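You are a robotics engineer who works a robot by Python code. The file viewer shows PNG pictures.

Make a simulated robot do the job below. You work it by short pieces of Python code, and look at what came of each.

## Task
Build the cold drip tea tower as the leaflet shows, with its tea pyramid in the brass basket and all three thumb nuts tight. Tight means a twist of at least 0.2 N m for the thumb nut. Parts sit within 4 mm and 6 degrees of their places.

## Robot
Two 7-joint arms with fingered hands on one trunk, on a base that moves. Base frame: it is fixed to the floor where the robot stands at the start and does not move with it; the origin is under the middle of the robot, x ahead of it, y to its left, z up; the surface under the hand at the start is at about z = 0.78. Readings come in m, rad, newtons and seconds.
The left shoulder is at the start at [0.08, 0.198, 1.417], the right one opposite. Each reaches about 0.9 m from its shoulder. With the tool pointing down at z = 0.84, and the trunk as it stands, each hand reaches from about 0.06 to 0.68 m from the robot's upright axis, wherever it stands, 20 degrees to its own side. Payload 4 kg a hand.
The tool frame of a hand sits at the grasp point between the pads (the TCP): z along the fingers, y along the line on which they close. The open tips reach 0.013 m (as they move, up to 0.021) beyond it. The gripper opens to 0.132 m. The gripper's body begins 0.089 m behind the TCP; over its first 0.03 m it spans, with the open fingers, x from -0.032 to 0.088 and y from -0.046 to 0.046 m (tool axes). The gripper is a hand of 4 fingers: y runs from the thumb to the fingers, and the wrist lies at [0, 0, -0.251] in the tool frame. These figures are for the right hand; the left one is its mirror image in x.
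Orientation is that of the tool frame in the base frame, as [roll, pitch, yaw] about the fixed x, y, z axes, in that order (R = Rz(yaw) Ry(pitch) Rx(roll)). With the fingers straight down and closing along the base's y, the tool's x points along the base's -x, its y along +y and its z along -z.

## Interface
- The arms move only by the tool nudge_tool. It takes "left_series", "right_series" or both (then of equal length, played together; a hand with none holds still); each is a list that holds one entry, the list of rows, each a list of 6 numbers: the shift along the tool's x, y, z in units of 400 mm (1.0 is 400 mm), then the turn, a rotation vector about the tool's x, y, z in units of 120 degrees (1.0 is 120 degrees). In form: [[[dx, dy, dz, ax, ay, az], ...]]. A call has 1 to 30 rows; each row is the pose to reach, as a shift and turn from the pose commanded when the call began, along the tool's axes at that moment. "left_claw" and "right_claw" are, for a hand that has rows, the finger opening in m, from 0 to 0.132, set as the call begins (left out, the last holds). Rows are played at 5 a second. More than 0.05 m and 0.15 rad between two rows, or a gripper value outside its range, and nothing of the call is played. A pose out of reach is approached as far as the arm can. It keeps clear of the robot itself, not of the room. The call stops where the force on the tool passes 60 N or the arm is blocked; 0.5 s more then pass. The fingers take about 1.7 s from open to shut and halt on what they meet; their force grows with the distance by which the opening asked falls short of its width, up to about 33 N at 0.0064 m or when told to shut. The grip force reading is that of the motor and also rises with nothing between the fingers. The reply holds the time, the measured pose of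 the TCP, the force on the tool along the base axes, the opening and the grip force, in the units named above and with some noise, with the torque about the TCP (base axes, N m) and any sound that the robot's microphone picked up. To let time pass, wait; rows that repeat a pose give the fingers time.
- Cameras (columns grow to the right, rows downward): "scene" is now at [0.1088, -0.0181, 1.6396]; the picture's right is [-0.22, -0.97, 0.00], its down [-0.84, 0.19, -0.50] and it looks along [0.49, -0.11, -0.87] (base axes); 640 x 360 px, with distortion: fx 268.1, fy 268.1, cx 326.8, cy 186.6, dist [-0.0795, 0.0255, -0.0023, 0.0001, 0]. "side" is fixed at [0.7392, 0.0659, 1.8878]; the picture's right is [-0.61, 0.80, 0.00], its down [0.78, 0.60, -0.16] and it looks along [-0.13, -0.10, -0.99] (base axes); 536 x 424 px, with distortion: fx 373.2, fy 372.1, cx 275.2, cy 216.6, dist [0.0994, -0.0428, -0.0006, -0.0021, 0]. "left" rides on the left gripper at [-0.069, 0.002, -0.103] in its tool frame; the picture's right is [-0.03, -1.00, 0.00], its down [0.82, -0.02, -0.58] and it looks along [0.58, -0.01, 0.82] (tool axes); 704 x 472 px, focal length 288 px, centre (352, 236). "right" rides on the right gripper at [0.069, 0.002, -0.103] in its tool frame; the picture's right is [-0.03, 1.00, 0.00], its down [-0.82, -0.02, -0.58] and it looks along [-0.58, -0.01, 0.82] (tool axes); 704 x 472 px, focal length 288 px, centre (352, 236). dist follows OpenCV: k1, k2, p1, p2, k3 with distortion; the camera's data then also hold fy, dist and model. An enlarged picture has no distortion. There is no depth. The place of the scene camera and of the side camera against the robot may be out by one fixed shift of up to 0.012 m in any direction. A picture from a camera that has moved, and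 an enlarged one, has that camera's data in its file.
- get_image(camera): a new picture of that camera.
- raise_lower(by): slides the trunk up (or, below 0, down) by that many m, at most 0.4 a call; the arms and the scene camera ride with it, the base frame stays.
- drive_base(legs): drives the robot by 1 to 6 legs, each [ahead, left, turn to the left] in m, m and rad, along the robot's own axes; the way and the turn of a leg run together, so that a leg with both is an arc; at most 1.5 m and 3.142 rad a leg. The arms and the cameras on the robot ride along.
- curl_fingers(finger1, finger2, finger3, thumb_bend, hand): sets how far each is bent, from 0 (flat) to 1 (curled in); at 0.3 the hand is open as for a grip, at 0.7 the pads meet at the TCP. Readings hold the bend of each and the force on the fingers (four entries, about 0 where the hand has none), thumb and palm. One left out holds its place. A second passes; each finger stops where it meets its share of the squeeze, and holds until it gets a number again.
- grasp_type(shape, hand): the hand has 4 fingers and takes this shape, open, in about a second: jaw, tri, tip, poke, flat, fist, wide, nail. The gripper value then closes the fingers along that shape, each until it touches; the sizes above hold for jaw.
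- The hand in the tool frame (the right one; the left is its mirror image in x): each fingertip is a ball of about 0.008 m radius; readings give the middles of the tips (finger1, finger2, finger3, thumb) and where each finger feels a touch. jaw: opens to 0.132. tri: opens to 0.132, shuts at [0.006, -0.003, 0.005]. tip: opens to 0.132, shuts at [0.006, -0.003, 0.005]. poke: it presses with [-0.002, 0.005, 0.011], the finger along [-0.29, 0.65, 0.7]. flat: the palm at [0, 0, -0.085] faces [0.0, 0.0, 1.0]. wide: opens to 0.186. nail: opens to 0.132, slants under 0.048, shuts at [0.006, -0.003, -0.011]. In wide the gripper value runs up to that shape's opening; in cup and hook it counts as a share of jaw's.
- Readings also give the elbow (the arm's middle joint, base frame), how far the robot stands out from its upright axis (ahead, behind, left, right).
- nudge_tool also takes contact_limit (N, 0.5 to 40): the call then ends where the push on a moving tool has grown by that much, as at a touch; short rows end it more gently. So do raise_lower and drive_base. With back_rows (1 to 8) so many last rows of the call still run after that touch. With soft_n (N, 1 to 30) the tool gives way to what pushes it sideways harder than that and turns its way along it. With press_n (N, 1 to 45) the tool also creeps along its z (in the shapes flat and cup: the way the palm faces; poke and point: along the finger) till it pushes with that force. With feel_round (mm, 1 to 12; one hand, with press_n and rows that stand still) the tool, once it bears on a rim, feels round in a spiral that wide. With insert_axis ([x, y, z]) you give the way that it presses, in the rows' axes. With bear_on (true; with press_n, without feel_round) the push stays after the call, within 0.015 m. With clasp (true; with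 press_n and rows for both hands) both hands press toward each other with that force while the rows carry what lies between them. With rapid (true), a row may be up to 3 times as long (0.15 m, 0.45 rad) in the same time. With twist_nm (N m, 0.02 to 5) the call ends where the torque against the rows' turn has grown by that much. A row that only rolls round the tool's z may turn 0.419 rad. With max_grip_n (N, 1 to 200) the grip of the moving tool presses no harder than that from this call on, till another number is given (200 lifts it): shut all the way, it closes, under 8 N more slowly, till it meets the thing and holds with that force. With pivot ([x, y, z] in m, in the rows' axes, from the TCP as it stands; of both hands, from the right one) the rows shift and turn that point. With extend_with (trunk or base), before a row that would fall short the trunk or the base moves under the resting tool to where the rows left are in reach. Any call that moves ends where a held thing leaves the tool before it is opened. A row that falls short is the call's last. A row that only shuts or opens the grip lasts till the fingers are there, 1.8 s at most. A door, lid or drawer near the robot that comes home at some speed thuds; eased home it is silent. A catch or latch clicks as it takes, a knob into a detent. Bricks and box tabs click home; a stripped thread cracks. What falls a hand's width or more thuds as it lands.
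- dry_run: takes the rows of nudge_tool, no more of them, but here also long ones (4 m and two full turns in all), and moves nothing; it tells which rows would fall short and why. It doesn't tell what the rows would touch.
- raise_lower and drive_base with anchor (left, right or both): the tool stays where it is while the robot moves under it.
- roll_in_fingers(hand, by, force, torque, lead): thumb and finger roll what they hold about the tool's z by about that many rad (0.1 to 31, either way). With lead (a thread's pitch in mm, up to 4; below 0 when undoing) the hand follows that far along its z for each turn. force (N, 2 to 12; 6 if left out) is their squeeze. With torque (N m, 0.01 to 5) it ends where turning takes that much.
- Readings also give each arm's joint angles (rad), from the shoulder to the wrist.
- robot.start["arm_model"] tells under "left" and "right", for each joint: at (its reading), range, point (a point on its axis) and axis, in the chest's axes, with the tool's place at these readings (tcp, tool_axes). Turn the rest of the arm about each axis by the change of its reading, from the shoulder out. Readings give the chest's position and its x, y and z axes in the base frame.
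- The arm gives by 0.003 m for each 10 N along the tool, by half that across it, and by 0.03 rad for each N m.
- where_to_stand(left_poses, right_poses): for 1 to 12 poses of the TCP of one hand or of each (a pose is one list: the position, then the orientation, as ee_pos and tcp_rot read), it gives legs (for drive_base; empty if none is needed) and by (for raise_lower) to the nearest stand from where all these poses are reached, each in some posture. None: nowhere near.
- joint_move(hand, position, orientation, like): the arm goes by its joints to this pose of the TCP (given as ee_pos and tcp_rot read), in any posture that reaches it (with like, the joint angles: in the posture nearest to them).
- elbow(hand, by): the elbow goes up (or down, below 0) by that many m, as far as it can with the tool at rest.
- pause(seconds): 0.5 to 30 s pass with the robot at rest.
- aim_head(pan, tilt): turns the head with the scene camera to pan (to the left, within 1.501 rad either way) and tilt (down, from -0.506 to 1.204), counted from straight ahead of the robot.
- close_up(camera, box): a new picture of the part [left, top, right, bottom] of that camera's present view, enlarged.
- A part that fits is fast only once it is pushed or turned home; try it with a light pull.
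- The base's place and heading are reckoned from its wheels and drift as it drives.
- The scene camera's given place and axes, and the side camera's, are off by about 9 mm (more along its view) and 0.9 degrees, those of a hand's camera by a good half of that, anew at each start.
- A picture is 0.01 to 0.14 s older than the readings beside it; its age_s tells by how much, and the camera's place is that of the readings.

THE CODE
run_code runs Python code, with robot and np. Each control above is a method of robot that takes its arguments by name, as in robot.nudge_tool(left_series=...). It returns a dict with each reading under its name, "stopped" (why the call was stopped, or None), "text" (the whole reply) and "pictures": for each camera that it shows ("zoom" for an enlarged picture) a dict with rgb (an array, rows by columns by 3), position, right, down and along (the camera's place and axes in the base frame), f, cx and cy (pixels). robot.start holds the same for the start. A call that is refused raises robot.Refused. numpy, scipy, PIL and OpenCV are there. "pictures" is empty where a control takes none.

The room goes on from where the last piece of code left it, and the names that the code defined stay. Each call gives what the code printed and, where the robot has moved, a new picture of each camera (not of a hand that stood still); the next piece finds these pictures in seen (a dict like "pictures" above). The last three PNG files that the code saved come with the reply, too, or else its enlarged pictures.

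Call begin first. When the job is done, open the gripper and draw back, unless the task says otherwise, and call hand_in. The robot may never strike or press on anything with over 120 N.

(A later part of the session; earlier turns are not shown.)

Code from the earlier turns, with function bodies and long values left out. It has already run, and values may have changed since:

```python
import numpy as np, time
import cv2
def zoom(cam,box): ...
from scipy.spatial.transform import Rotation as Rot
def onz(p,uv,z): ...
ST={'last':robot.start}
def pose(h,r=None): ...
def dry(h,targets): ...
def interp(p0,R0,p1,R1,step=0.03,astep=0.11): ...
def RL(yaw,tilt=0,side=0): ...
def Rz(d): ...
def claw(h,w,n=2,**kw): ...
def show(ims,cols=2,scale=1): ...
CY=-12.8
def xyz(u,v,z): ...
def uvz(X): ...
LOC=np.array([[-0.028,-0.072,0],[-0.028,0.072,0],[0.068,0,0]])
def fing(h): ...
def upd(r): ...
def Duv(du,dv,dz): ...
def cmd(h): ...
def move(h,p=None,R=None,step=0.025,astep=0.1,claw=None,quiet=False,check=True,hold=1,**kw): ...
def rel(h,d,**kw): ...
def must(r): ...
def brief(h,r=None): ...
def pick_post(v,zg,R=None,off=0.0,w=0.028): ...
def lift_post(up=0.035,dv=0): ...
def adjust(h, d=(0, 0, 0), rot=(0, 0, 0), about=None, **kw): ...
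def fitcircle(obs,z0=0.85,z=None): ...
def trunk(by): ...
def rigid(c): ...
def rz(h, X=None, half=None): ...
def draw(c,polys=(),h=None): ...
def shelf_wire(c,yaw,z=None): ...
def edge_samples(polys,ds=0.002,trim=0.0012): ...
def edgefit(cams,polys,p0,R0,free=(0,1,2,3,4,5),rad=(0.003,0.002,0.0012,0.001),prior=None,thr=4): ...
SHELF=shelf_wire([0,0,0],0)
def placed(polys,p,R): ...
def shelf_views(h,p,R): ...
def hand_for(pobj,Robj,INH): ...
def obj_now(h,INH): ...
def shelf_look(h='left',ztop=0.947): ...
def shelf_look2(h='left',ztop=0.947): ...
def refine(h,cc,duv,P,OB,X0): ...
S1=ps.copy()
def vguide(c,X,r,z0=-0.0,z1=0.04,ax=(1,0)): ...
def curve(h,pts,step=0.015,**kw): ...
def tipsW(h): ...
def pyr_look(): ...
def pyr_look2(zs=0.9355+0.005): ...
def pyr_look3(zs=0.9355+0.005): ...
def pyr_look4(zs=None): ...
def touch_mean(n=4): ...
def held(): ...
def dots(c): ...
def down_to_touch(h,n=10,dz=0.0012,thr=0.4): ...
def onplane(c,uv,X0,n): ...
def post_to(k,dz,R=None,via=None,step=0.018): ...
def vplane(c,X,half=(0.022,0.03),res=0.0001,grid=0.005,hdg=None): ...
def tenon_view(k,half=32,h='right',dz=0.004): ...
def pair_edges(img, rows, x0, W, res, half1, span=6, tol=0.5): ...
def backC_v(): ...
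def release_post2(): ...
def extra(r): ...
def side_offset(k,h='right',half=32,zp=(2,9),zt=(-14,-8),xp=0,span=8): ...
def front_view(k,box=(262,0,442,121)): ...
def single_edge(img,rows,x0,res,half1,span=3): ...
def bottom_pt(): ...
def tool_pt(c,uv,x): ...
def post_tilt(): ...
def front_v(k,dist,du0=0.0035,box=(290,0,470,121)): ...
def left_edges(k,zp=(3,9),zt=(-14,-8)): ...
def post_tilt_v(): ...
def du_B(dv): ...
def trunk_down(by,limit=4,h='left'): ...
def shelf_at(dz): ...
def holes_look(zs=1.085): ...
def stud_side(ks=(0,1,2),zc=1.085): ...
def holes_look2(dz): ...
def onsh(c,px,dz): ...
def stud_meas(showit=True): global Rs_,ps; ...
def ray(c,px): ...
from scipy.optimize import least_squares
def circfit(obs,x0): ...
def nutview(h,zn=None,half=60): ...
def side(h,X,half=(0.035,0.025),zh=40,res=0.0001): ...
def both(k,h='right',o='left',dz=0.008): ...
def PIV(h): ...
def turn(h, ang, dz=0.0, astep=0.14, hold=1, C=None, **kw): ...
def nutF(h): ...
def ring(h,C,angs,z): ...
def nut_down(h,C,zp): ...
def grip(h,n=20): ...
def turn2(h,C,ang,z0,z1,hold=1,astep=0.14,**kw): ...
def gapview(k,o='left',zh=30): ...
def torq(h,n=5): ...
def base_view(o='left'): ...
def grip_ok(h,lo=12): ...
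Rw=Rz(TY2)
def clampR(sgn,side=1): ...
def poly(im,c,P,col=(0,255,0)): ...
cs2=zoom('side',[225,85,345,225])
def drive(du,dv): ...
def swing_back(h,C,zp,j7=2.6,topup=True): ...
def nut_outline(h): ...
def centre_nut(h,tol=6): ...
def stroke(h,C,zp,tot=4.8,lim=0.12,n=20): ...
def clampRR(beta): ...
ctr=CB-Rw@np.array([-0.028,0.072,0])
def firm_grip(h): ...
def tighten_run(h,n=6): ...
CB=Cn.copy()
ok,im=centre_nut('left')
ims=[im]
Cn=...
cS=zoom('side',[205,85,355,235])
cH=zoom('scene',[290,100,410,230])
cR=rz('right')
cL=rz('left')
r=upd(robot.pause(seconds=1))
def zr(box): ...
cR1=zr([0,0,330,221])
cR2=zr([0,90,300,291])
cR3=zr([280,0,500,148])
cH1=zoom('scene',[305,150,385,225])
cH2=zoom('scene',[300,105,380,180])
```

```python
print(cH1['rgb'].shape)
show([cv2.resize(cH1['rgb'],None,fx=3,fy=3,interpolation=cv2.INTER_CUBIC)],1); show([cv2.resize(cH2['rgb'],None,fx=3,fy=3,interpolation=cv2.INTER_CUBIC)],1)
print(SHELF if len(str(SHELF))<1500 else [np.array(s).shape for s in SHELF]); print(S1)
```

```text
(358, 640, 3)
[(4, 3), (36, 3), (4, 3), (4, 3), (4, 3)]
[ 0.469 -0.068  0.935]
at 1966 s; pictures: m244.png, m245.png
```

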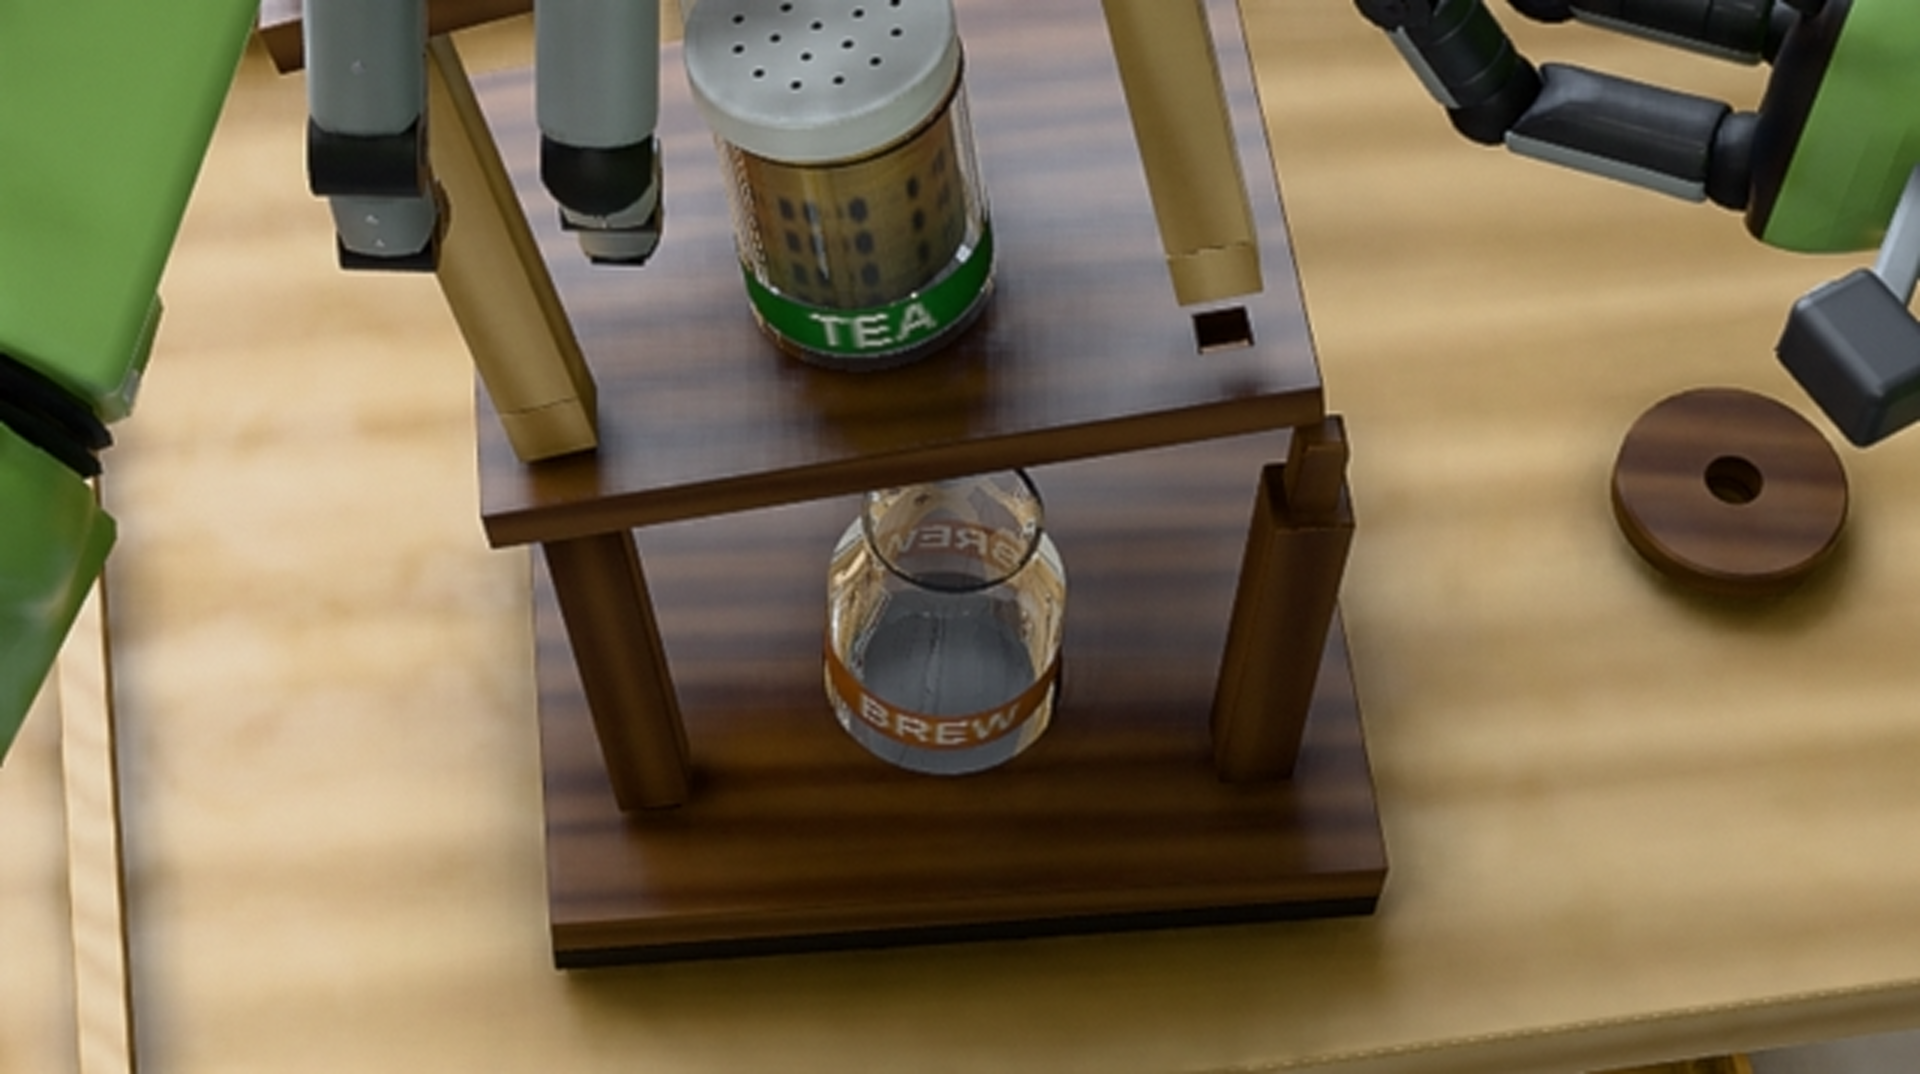

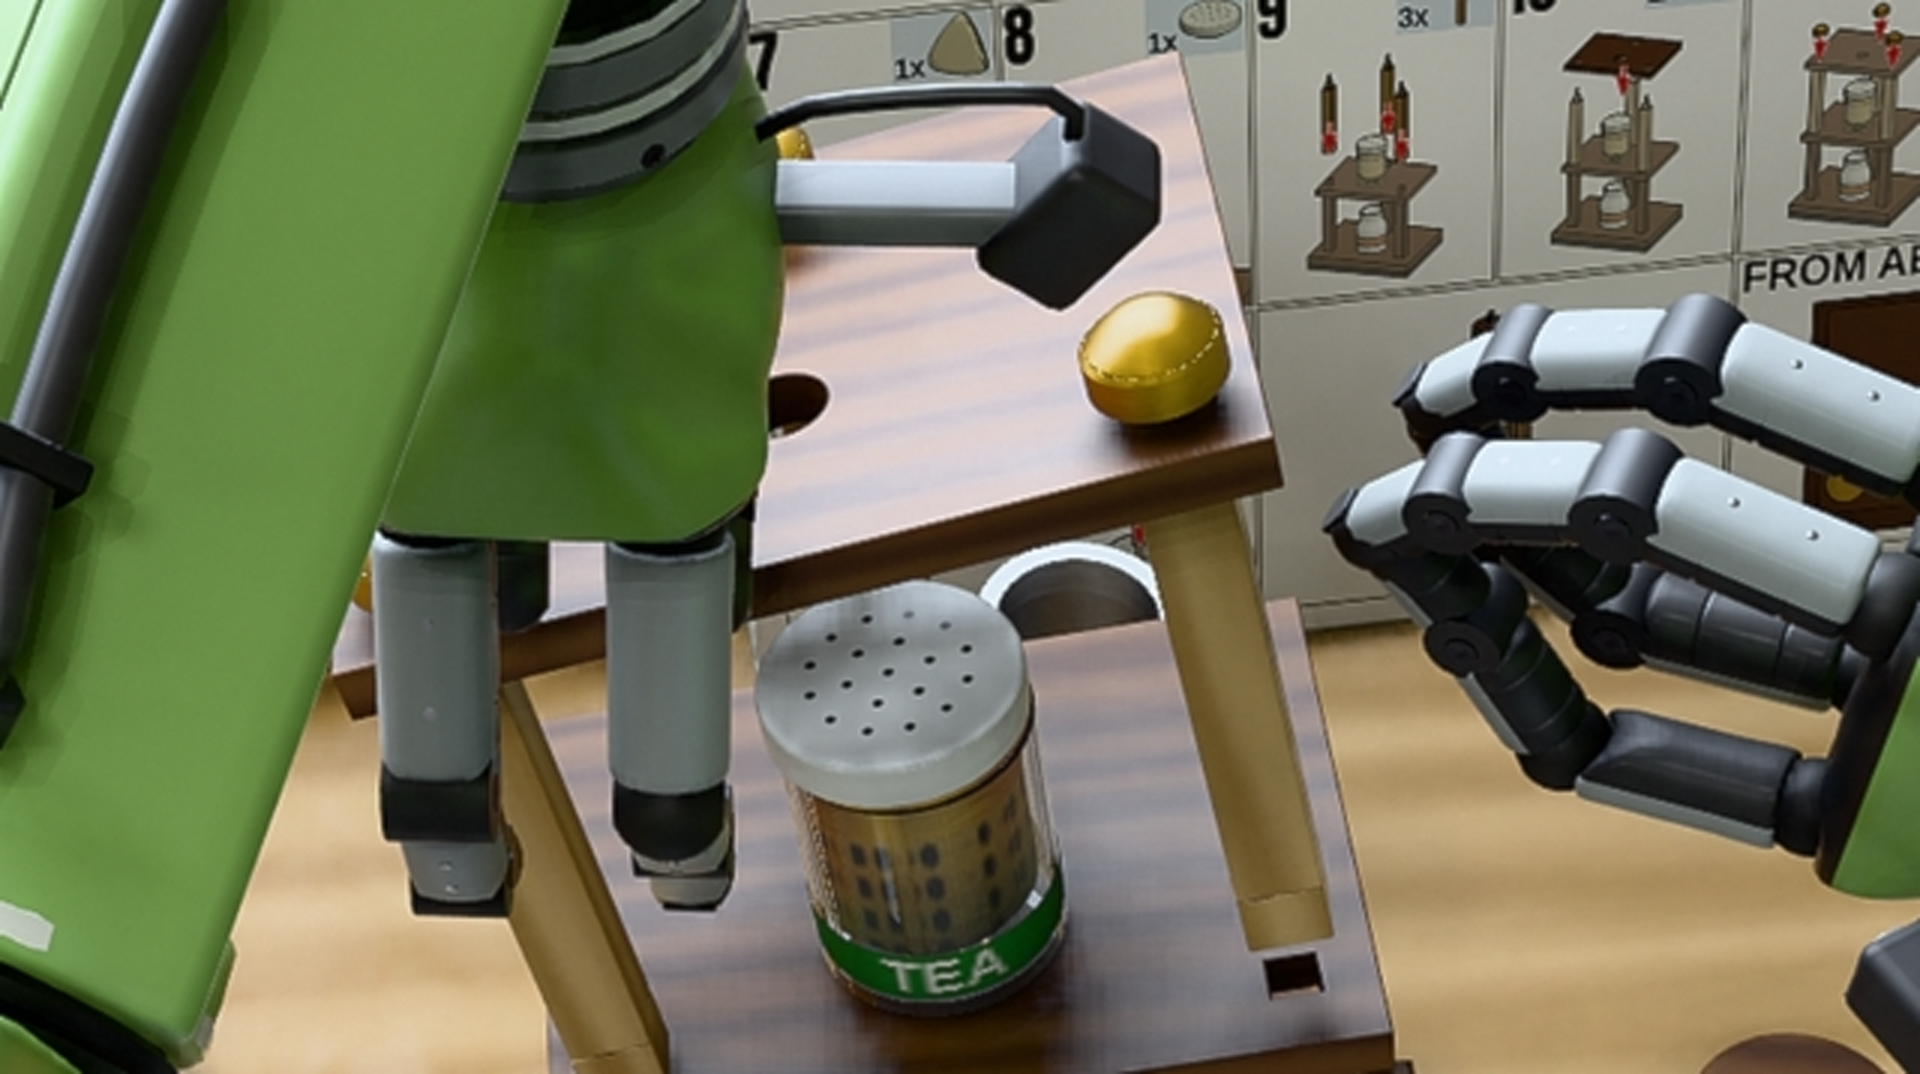

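```python
print({k:v for k,v in ST['last'].items() if 'stop' in k and k!='text'}.get('stops so far'))
TOP=np.array([(-0.048,-0.09,0),(0.085,-0.09,0),(0.085,0.09,0),(-0.048,0.09,0)])
C0=np.r_[ctr[:2],1.0725]
# local calibration of the side camera from the earlier upright picture
px=[(277,38),(135,132),(275,320),(417,218)]
res_=[C0+Rw@q-onz(cs2,p_,1.0725) for q,p_ in zip(TOP,px)]; dS=np.mean(res_,0); print('side shift',dS.round(4),np.round(np.array(res_)-dS,4))
def shifted(c,d): c=dict(c); c['position']=np.array(c['position'])+d; return c
cSs=shifted(cS,dS)
# scene camera from the base's front corners
BZ=0.803
for zb in (0.799,0.803,0.807):
    a=onz(cH1,(552/3,924/3),zb); b=onz(cH1,(1386/3,872/3),zb); print(zb,uvz(a),uvz(b),np.linalg.norm(a-b))
def posefit(obs,p0,R0):
    def res(x):
        R=Rot.from_rotvec(x[3:]).as_matrix()@R0; out=[]
        for c,q,px_ in obs:
            X=p0+x[:3]+R@np.array(q); o,d=ray(c,px_); out+=list(np.cross(X-o,d)*1000)
        return out
    s=least_squares(res,np.zeros(6),x_scale=0.001); R=Rot.from_rotvec(s.x[3:]).as_matrix()@R0
    print('shift(tower)',(Rw.T@s.x[:3]*1000).round(1),'rot',np.degrees(Rw.T@s.x[3:]).round(1),'res',np.linalg.norm(s.fun.reshape(-1,3),axis=1).round(1)); return p0+s.x[:3],R
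obs=[(cSs,q,np.array(p_)/1.3) for q,p_ in zip(list(TOP)+[(0,0,0)],[(362,137),(187,270),(366,499),(536,374),(387,303)])]
obs+=[(cR3,TOP[0],(703-168,1328-944)),(cR3,TOP[0]+[0,0,-0.012],(703-243,1331-944)),(cR3,(0,0,-0.012),(703-479,1194-944)),(cR3,TOP[2]+[0,0,-0.012],(703-590,1255-944))][:3]
obs+=[(cL,(0,0,0),(1246-704,1020-704)),(cL,TOP[3],(1105-704,903-704))][:1]
P2,R2=posefit(obs,C0,Rw)
show([draw(cSs,placed(SHELF,P2,R2)),draw(cL,placed(SHELF,P2,R2)),draw(cR,placed(SHELF,P2,R2)),draw(cH2,placed(SHELF,P2,R2))],2)
```

```text
1
side shift [ 0.0066  0.0219 -0.    ] [[ 0.0008 -0.003   0.    ]
 [ 0.0027  0.001  -0.    ]
 [-0.0012  0.0019  0.    ]
 [-0.0023  0.0002  0.    ]]
0.799 [0.4471 0.1278 0.799 ] [ 0.4355 -0.0768  0.799 ] 0.20485377489842138
0.803 [0.4451 0.1278 0.803 ] [ 0.4336 -0.0757  0.803 ] 0.20387337875150385
0.807 [0.443  0.1279 0.807 ] [ 0.4316 -0.0746  0.807 ] 0.20289298260458632
shift(tower) [50.2 51.6  7.3] rot [-16.3   7.8   1.1] res [2.7 1.7 2.2 1.8 0.4 2.3 1.3 2.2 1.2]
at 1966 s; pictures: m246.png
```

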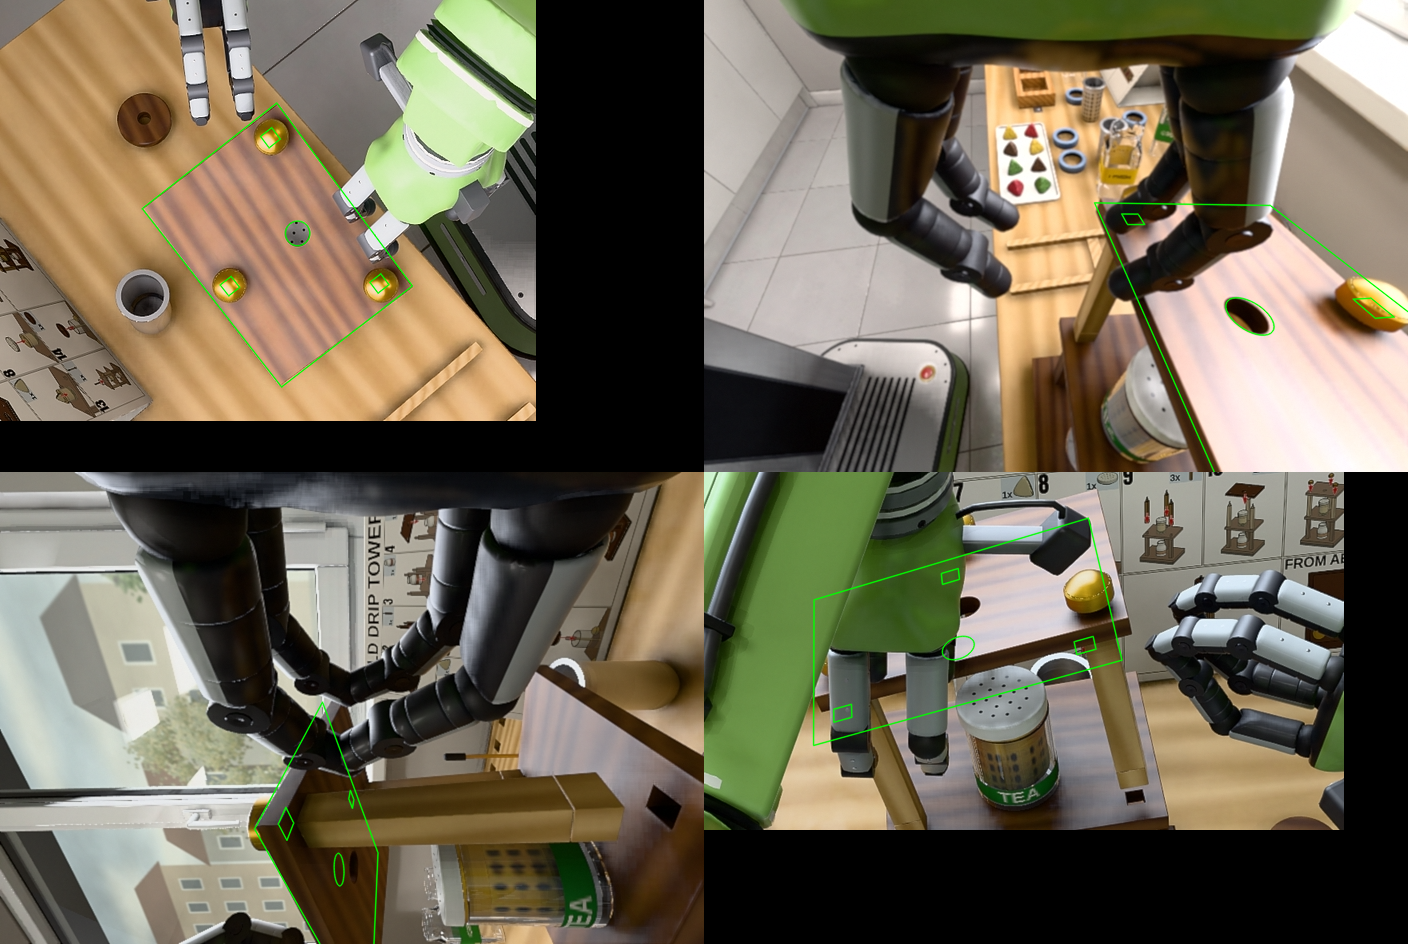

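```python
p,R=cmd('right')
move('right',p-R[:,2]*0.085,R,step=0.01,check=False); print(ST['last']['chest position']); brief('left')
claw('right',0.07,3)
p,R=cmd('right')
W=[(np.r_[p[:2],0.955],R)]
print(dry('right',interp(p,R,*W[0],0.03,0.2)))
print(dry('right',interp(p,R,np.r_[p[:2],0.955]+Duv(-0.02,0,0),clampRR(40),0.03,0.2)))
pl,Rl_=pose('left'); X=pl+Rl_@np.array([-0.0164,0.0366,0.0098]); q=R2.T@(X-P2); print('contact',uvz(X),'in shelf',q.round(4),'home',uvz(C0+Rw@q))
```

```text
r uvz [ 0.4572 -0.1131  1.0643] rpy [ 90.    0.2 134.2] F [-0.1, 0.0, -0.7] T [0.0, -0.05, 0.01] w 0.0 g 27.5 
[-0.0474, 0.1761, 1.4061]
l uvz [0.4461 0.1279 1.0955] rpy [179.6   0.2  66.9] F [-8.2, 4.1, 10.6] T [-0.3, -0.22, -0.11] w 0.045 g 0.2 
every row is in reach
every row is in reach
contact [0.4791 0.1051 1.086 ] in shelf [-0.0482  0.0186  0.0051] home [0.4258 0.0555 1.0776]
at 1970 s; pictures: scene, right, side
```

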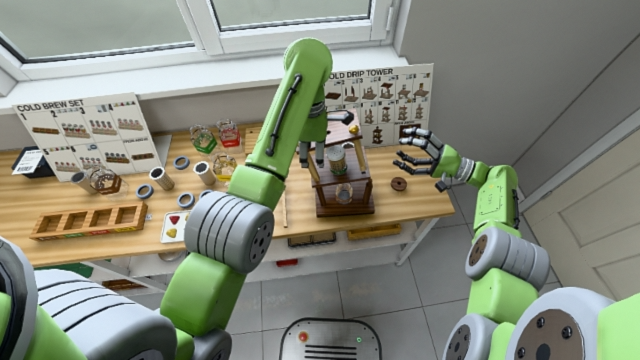

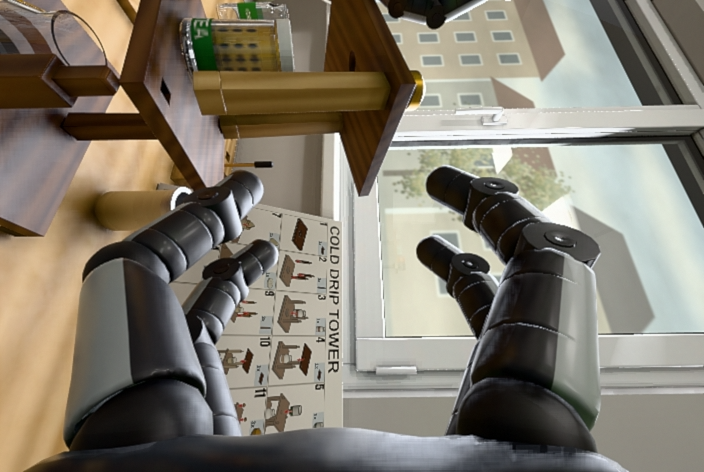

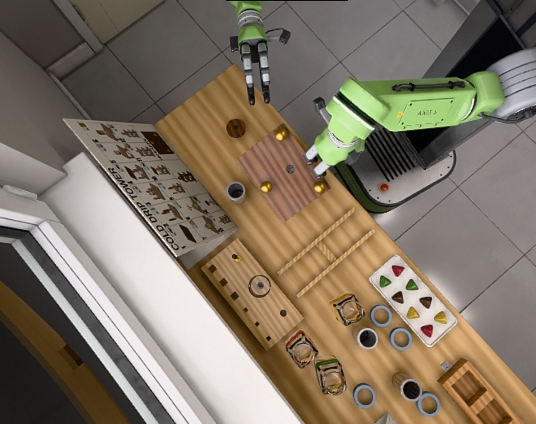

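```python
p,R=cmd('right')
move('right',np.r_[p[:2],0.96]+Duv(-0.005,-0.015,0),clampRR(35),step=0.012); brief('left'); print(ST['last']['chest position'])
TA=np.r_[(C0+Rw@LOC[0])[:2],0.94]
def jointA(half=90): 
    c=rz('right',TA,half); return c,np.rot90(c['rgb'],-1).copy()
c,im=jointA(); show([im,np.rot90(rz('right')['rgb'],-1).copy()],2)
```

```text
r uvz [ 0.4524 -0.1277  0.9607] rpy [ 89.8  -0.1 129.5] F [0.0, -0.5, -0.3] T [-0.01, 0.02, 0.02] w 0.0697 g 0.0 
l uvz [0.4464 0.1277 1.0956] rpy [179.6   0.1  66.9] F [-8.5, 5.1, 11.3] T [-0.27, -0.21, -0.14] w 0.0453 g 0.0 
[-0.0473, 0.1757, 1.4062]
at 1973 s; pictures: scene, right, side, m247.png
```

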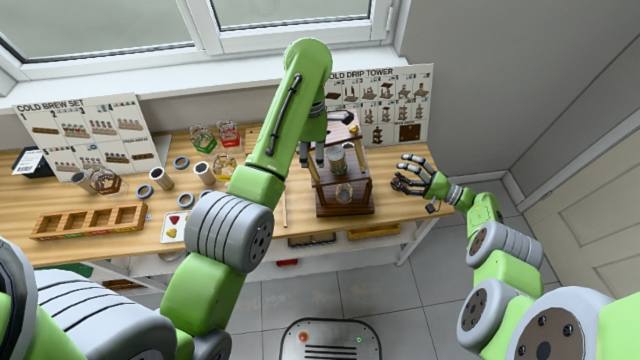

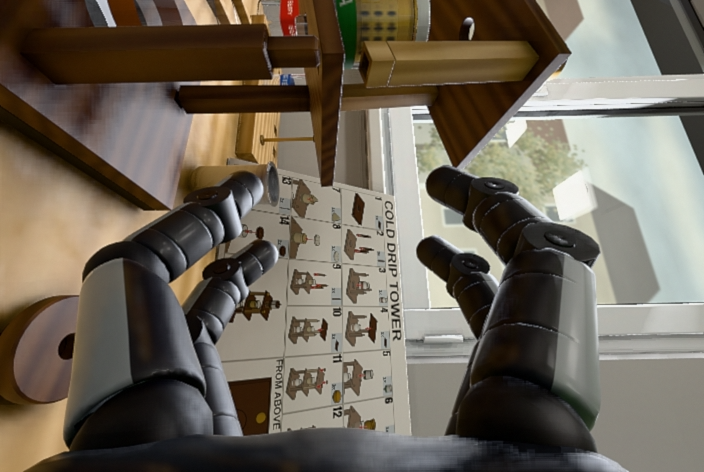

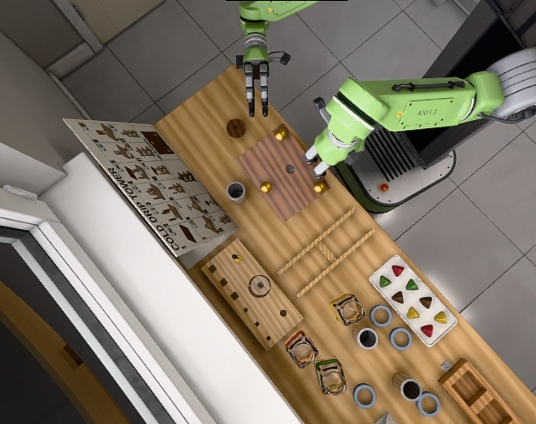

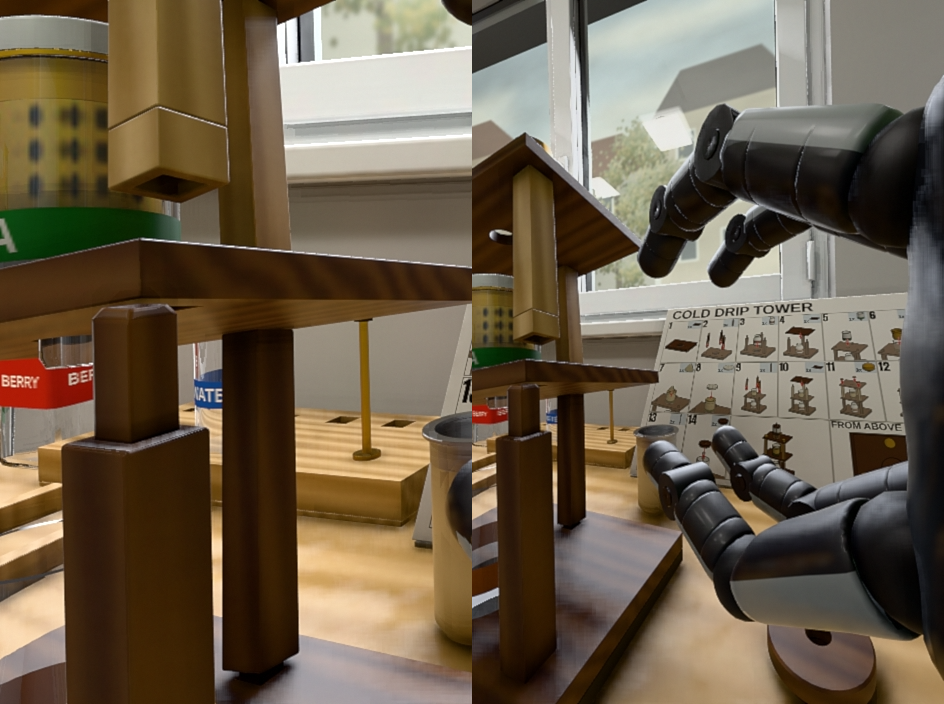

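```python
p0L,R0L=cmd('left'); DL=Duv(-0.060,-0.049,-0.0095)
print(uvz(p0L),dry('left',[(p0L+DL*s,R0L) for s in (0.25,0.5,0.75,1.0)]))
def lead(s):
    r=move('left',p0L+DL*s,R0L,step=0.002,check=False,hold=1,quiet=True); r2=upd(robot.pause(seconds=0.5))
    F=Rz(CY).T@np.array(r2['left_mean force']); print(round(s,2),uvz(pose('left')[0]),'F uvz',F.round(1),r2['left_finger forces'],r2.get('left_touch'),r['stopped'],r2['chest position']); return F
ims=[]
for s in (0.08,0.16,0.24):
    lead(s); ims.append(jointA()[1])
show(ims,3)
```

```text
[0.4494 0.1272 1.0897] every row is in reach
0.08 [0.4414 0.1252 1.0934] F uvz [-8.5  3.7 11.2] [13.5, 0.1, 0.1, 0.1, 0.1, 0.0] [[-0.0168, 0.0378, 0.0087], None, None, None] None [-0.0471, 0.1763, 1.4061]
0.16 [0.4366 0.1195 1.0916] F uvz [-6.8  3.1  9.2] [10.9, 0.0, 0.1, 0.1, 0.0, 0.1] [[-0.0153, 0.0365, 0.0094], None, None, None] None [-0.0476, 0.1762, 1.406]
0.24 [0.4333 0.1168 1.0902] F uvz [-5.6  1.7  7.5] [9.2, 0.1, 0.1, 0.1, 0.0, 0.1] [[-0.0174, 0.0383, 0.0081], None, None, None] None [-0.048, 0.1761, 1.4056]
at 1978 s; pictures: scene, left, side, m248.png
```

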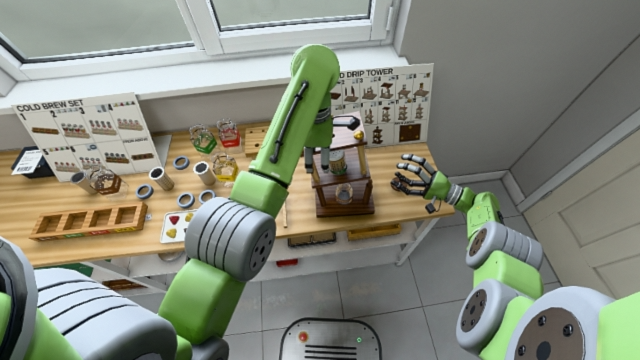

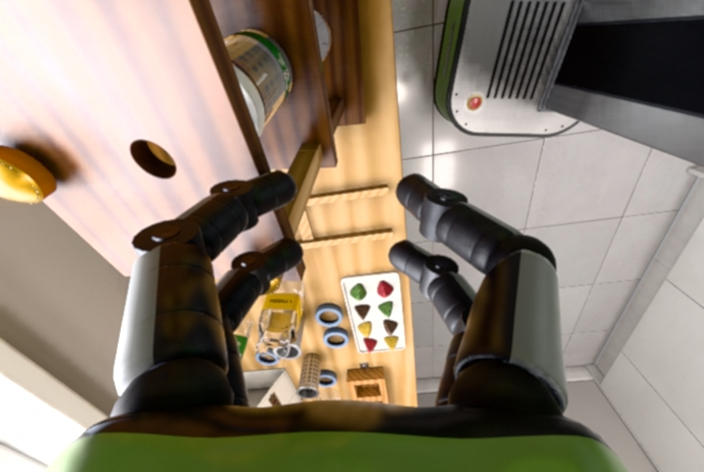

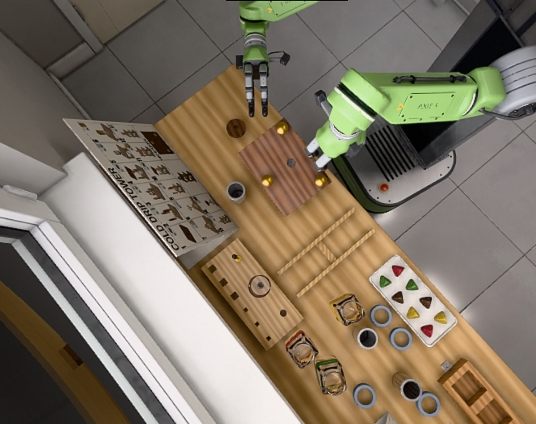

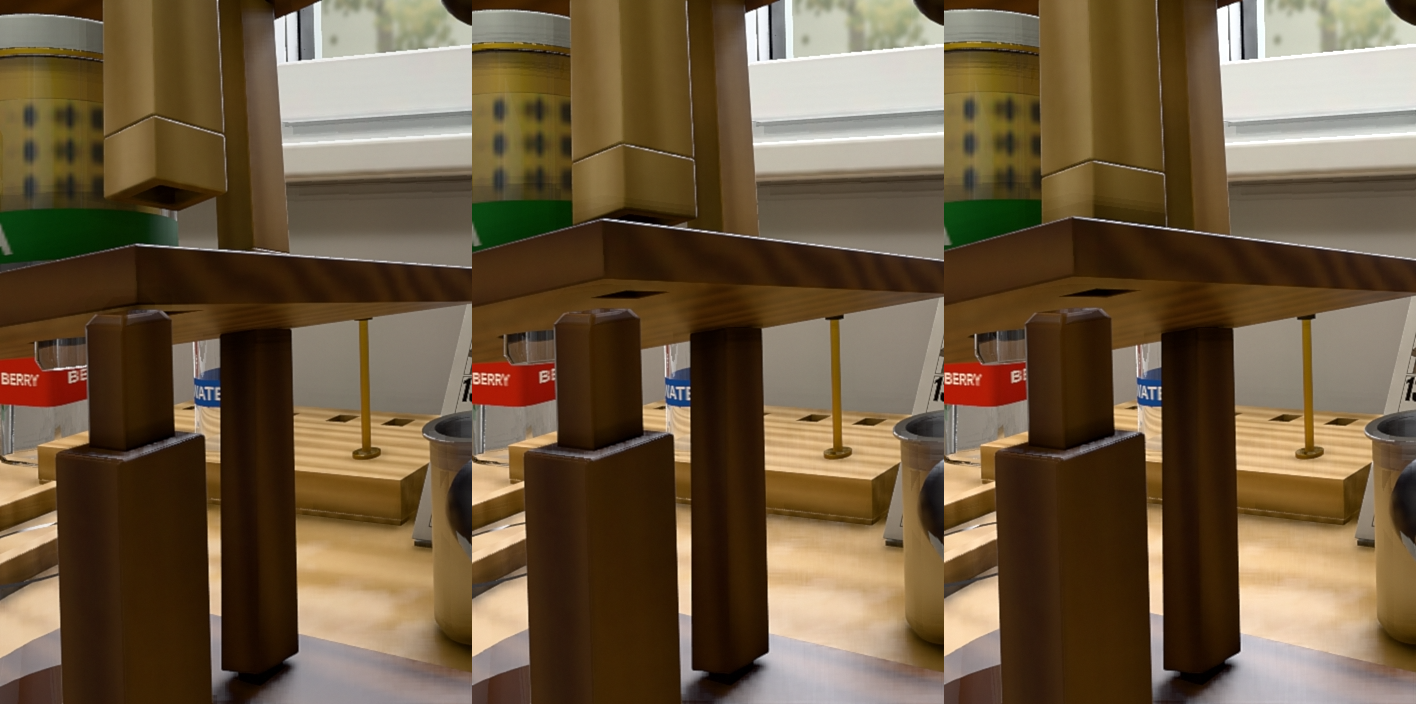

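```python
ims=[]
for s in (0.33,0.42,0.51):
    lead(s); ims.append(jointA()[1])
show(ims,3); cH1=zoom('scene',[325,155,385,205]); show([cv2.resize(cH1['rgb'],None,fx=2,fy=2,interpolation=cv2.INTER_CUBIC)],1)
```

```text
0.33 [0.4276 0.1111 1.0858] F uvz [-2.4  0.7  2.8] [0.9, 2.4, 0.0, 0.1, 0.0, 0.0] [[-0.0181, 0.0388, 0.005], [0.0178, 0.0342, 0.0093], None, None] None [-0.0458, 0.1755, 1.4057]
0.42 [0.4248 0.1071 1.0849] F uvz [-1.2  0.3  1.1] [0.2, 1.4, 0.0, 0.0, 0.0, 0.0] [None, [0.0182, 0.0378, 0.0082], None, None] None [-0.0441, 0.1742, 1.4054]
0.51 [0.4187 0.1017 1.0839] F uvz [-0.3 -0.1  0.2] [0.0, 0.0, 0.1, 0.0, 0.0, 0.0] None None [-0.0437, 0.174, 1.4054]
at 1984 s; pictures: scene, left, side, m249.png, m250.png
```

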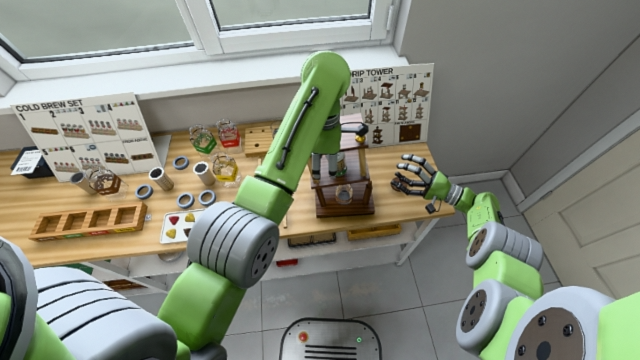

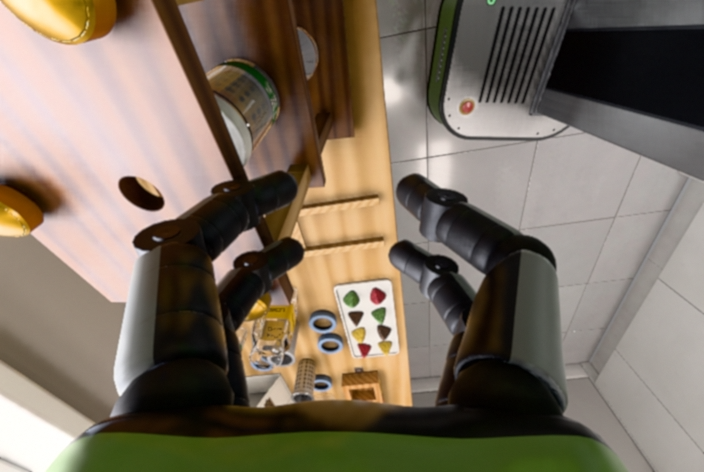

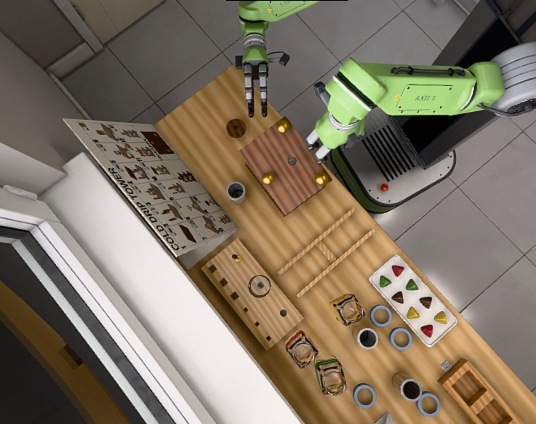

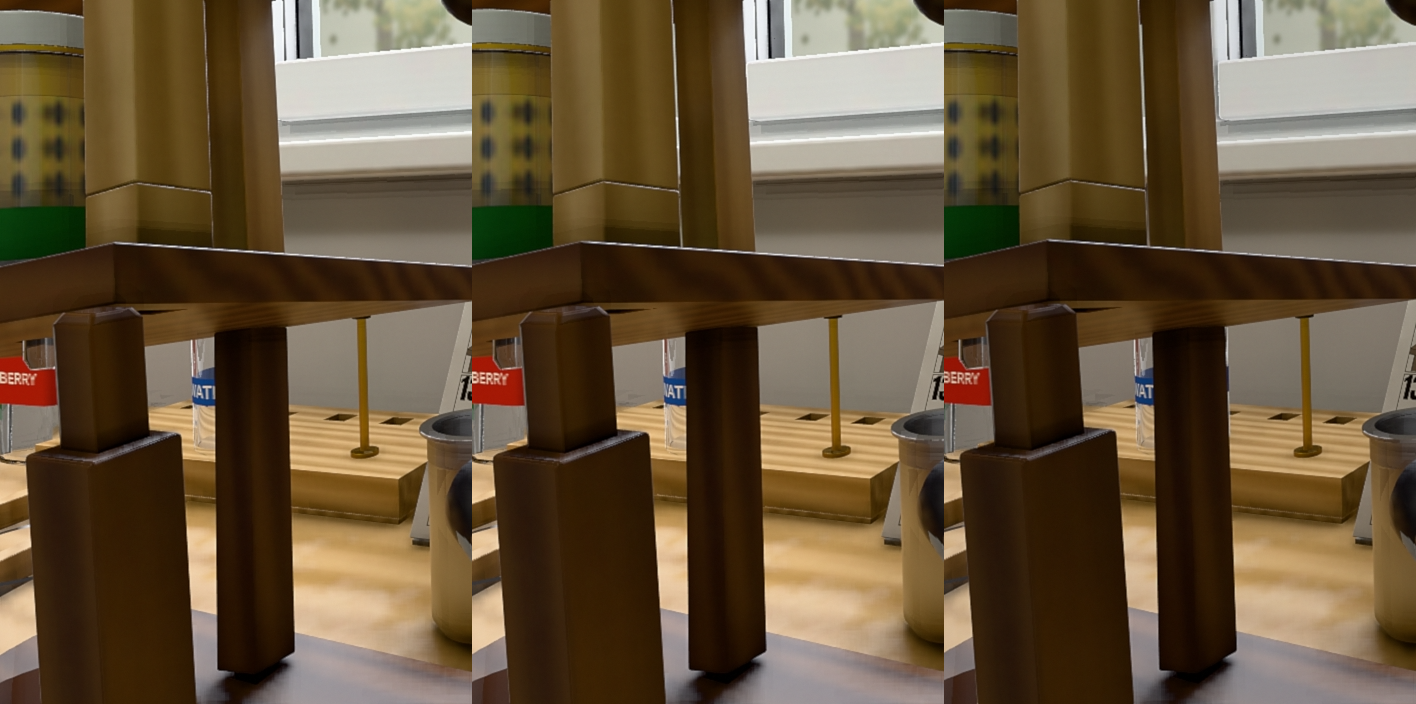

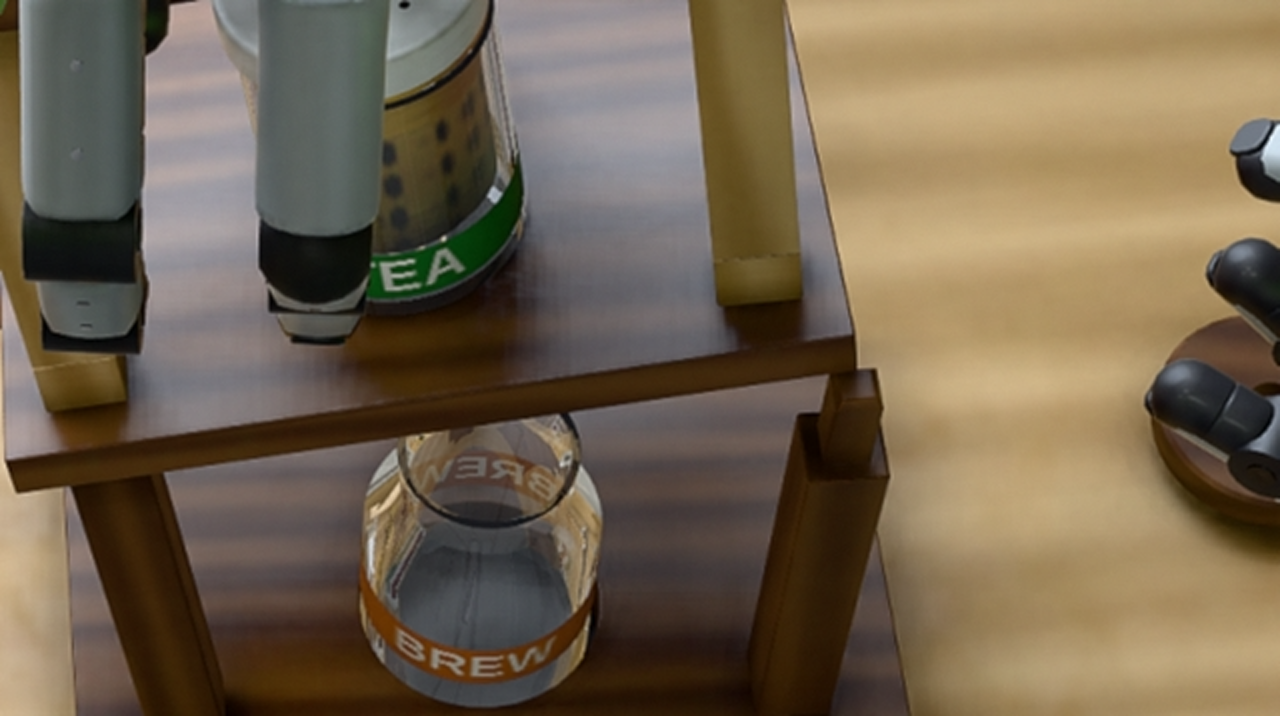

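```python
p,R=cmd('left')
move('left',p+Duv(-0.03,0.01,0),R,step=0.006,check=False)
p,R=cmd('left')
W=[(xyz(0.36,0.22,1.07),RL(CY+40,15)),(xyz(0.33,0.2,0.99),RL(CY-15,40)),(xyz(0.325,0.085,0.905),RL(CY-47,58))]
WW=[]; a=(p,R)
for w in W: WW+=interp(*a,*w,0.05,0.25); a=w
print(dry('left',WW)); print(len(WW))
```

```text
l uvz [0.3885 0.112  1.0832] rpy [-179.6   -0.3   66.9] F [0.6, 0.1, 0.9] T [0.0, 0.0, 0.01] w 0.0445 g 0.1 
every row is in reach
11
at 1986 s; pictures: scene, left, side
```

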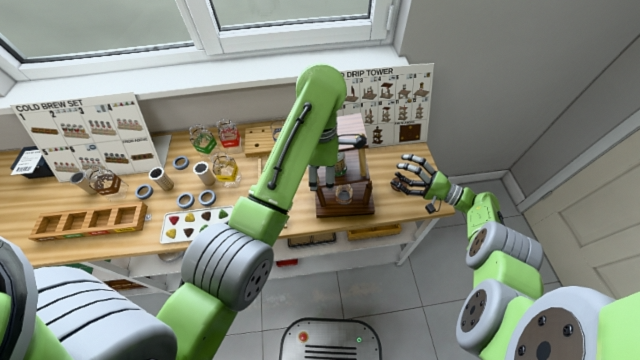

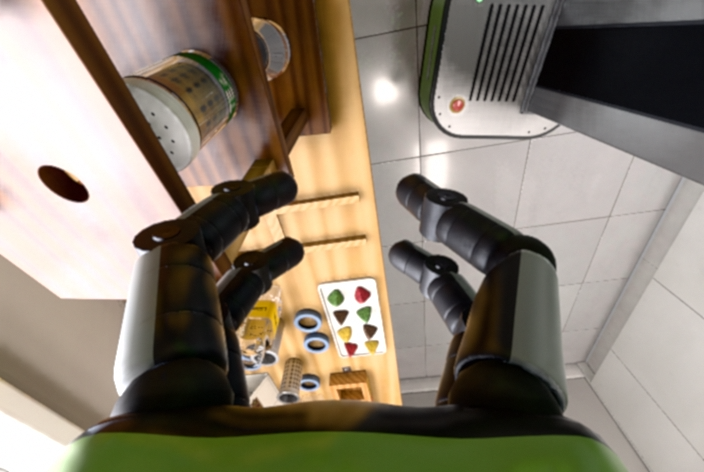

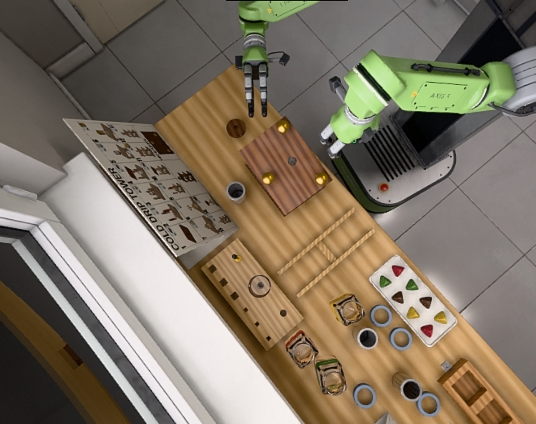

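```python
import inspect, types
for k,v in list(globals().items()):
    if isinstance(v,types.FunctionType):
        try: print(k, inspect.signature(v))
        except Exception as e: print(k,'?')
r=robot.get_image(camera='scene')
print(r['text'][:3000])
```

```text
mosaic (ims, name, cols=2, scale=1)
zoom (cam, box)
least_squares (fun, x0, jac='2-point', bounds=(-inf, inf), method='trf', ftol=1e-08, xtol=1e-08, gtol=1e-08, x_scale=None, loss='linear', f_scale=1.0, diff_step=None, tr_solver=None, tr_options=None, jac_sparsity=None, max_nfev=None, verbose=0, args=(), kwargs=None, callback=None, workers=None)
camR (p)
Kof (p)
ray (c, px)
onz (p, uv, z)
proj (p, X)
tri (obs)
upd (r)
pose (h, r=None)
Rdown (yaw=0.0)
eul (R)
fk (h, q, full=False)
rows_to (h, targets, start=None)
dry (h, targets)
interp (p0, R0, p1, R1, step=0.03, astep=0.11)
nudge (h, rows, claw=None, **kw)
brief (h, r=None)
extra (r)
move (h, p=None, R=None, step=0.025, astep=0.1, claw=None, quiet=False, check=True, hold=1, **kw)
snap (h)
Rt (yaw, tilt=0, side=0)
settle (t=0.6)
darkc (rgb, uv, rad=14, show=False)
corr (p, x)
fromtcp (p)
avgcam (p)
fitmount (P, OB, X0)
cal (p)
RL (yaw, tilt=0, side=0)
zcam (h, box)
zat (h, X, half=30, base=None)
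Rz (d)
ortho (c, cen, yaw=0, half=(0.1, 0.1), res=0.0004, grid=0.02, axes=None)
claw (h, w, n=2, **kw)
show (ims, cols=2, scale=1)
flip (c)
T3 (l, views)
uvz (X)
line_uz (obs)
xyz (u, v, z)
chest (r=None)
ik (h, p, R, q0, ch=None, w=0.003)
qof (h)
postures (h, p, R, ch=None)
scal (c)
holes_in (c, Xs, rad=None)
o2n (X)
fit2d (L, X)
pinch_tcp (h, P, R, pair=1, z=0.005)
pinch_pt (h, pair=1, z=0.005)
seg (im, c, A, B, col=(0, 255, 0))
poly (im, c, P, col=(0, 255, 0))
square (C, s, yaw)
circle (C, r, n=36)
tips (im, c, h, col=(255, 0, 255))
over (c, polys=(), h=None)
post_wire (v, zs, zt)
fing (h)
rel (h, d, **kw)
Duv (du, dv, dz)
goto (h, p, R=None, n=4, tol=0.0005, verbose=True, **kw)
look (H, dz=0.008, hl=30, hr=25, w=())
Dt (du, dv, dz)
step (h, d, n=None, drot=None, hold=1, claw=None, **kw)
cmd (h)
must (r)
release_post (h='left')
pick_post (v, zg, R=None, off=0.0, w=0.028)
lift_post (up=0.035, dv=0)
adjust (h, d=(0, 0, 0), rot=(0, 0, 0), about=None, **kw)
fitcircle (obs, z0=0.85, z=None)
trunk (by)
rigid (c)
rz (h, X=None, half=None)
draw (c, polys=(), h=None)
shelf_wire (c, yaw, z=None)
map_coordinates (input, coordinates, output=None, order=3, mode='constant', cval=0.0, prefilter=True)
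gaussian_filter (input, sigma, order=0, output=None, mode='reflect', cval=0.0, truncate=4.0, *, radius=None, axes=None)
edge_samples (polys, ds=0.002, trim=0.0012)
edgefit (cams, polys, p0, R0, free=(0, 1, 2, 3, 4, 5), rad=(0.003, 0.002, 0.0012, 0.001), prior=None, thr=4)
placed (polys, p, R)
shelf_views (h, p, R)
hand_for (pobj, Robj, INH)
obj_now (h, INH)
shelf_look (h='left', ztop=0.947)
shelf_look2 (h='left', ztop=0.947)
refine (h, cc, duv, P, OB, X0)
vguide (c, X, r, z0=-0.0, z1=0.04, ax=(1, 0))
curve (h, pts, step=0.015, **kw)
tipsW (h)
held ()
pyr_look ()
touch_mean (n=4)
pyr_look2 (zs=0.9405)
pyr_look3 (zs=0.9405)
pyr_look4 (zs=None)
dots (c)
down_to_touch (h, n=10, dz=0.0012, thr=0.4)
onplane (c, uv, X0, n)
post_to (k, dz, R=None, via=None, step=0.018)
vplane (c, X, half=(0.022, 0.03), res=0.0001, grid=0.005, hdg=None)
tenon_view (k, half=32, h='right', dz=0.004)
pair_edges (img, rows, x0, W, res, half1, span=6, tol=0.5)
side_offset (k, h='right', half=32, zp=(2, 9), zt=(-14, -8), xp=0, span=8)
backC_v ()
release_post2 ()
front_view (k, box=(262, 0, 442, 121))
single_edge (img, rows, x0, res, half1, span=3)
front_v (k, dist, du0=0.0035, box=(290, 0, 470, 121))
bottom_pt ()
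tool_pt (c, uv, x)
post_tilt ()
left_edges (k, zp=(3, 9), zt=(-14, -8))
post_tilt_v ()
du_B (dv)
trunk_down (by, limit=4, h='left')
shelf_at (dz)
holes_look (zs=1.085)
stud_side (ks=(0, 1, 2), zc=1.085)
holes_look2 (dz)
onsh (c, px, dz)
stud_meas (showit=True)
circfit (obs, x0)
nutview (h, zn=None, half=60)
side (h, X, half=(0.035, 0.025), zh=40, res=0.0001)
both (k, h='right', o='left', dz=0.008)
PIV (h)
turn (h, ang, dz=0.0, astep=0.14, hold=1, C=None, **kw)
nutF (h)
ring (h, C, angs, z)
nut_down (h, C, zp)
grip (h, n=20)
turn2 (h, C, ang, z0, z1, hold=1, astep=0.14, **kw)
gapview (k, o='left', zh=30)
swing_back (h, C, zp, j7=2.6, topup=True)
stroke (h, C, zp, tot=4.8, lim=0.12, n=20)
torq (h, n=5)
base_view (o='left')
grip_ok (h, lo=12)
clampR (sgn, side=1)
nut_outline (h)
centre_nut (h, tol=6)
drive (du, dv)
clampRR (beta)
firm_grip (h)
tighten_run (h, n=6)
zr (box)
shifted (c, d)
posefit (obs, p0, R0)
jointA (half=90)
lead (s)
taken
at 1986 s; pictures: none, as the robot has not moved
```

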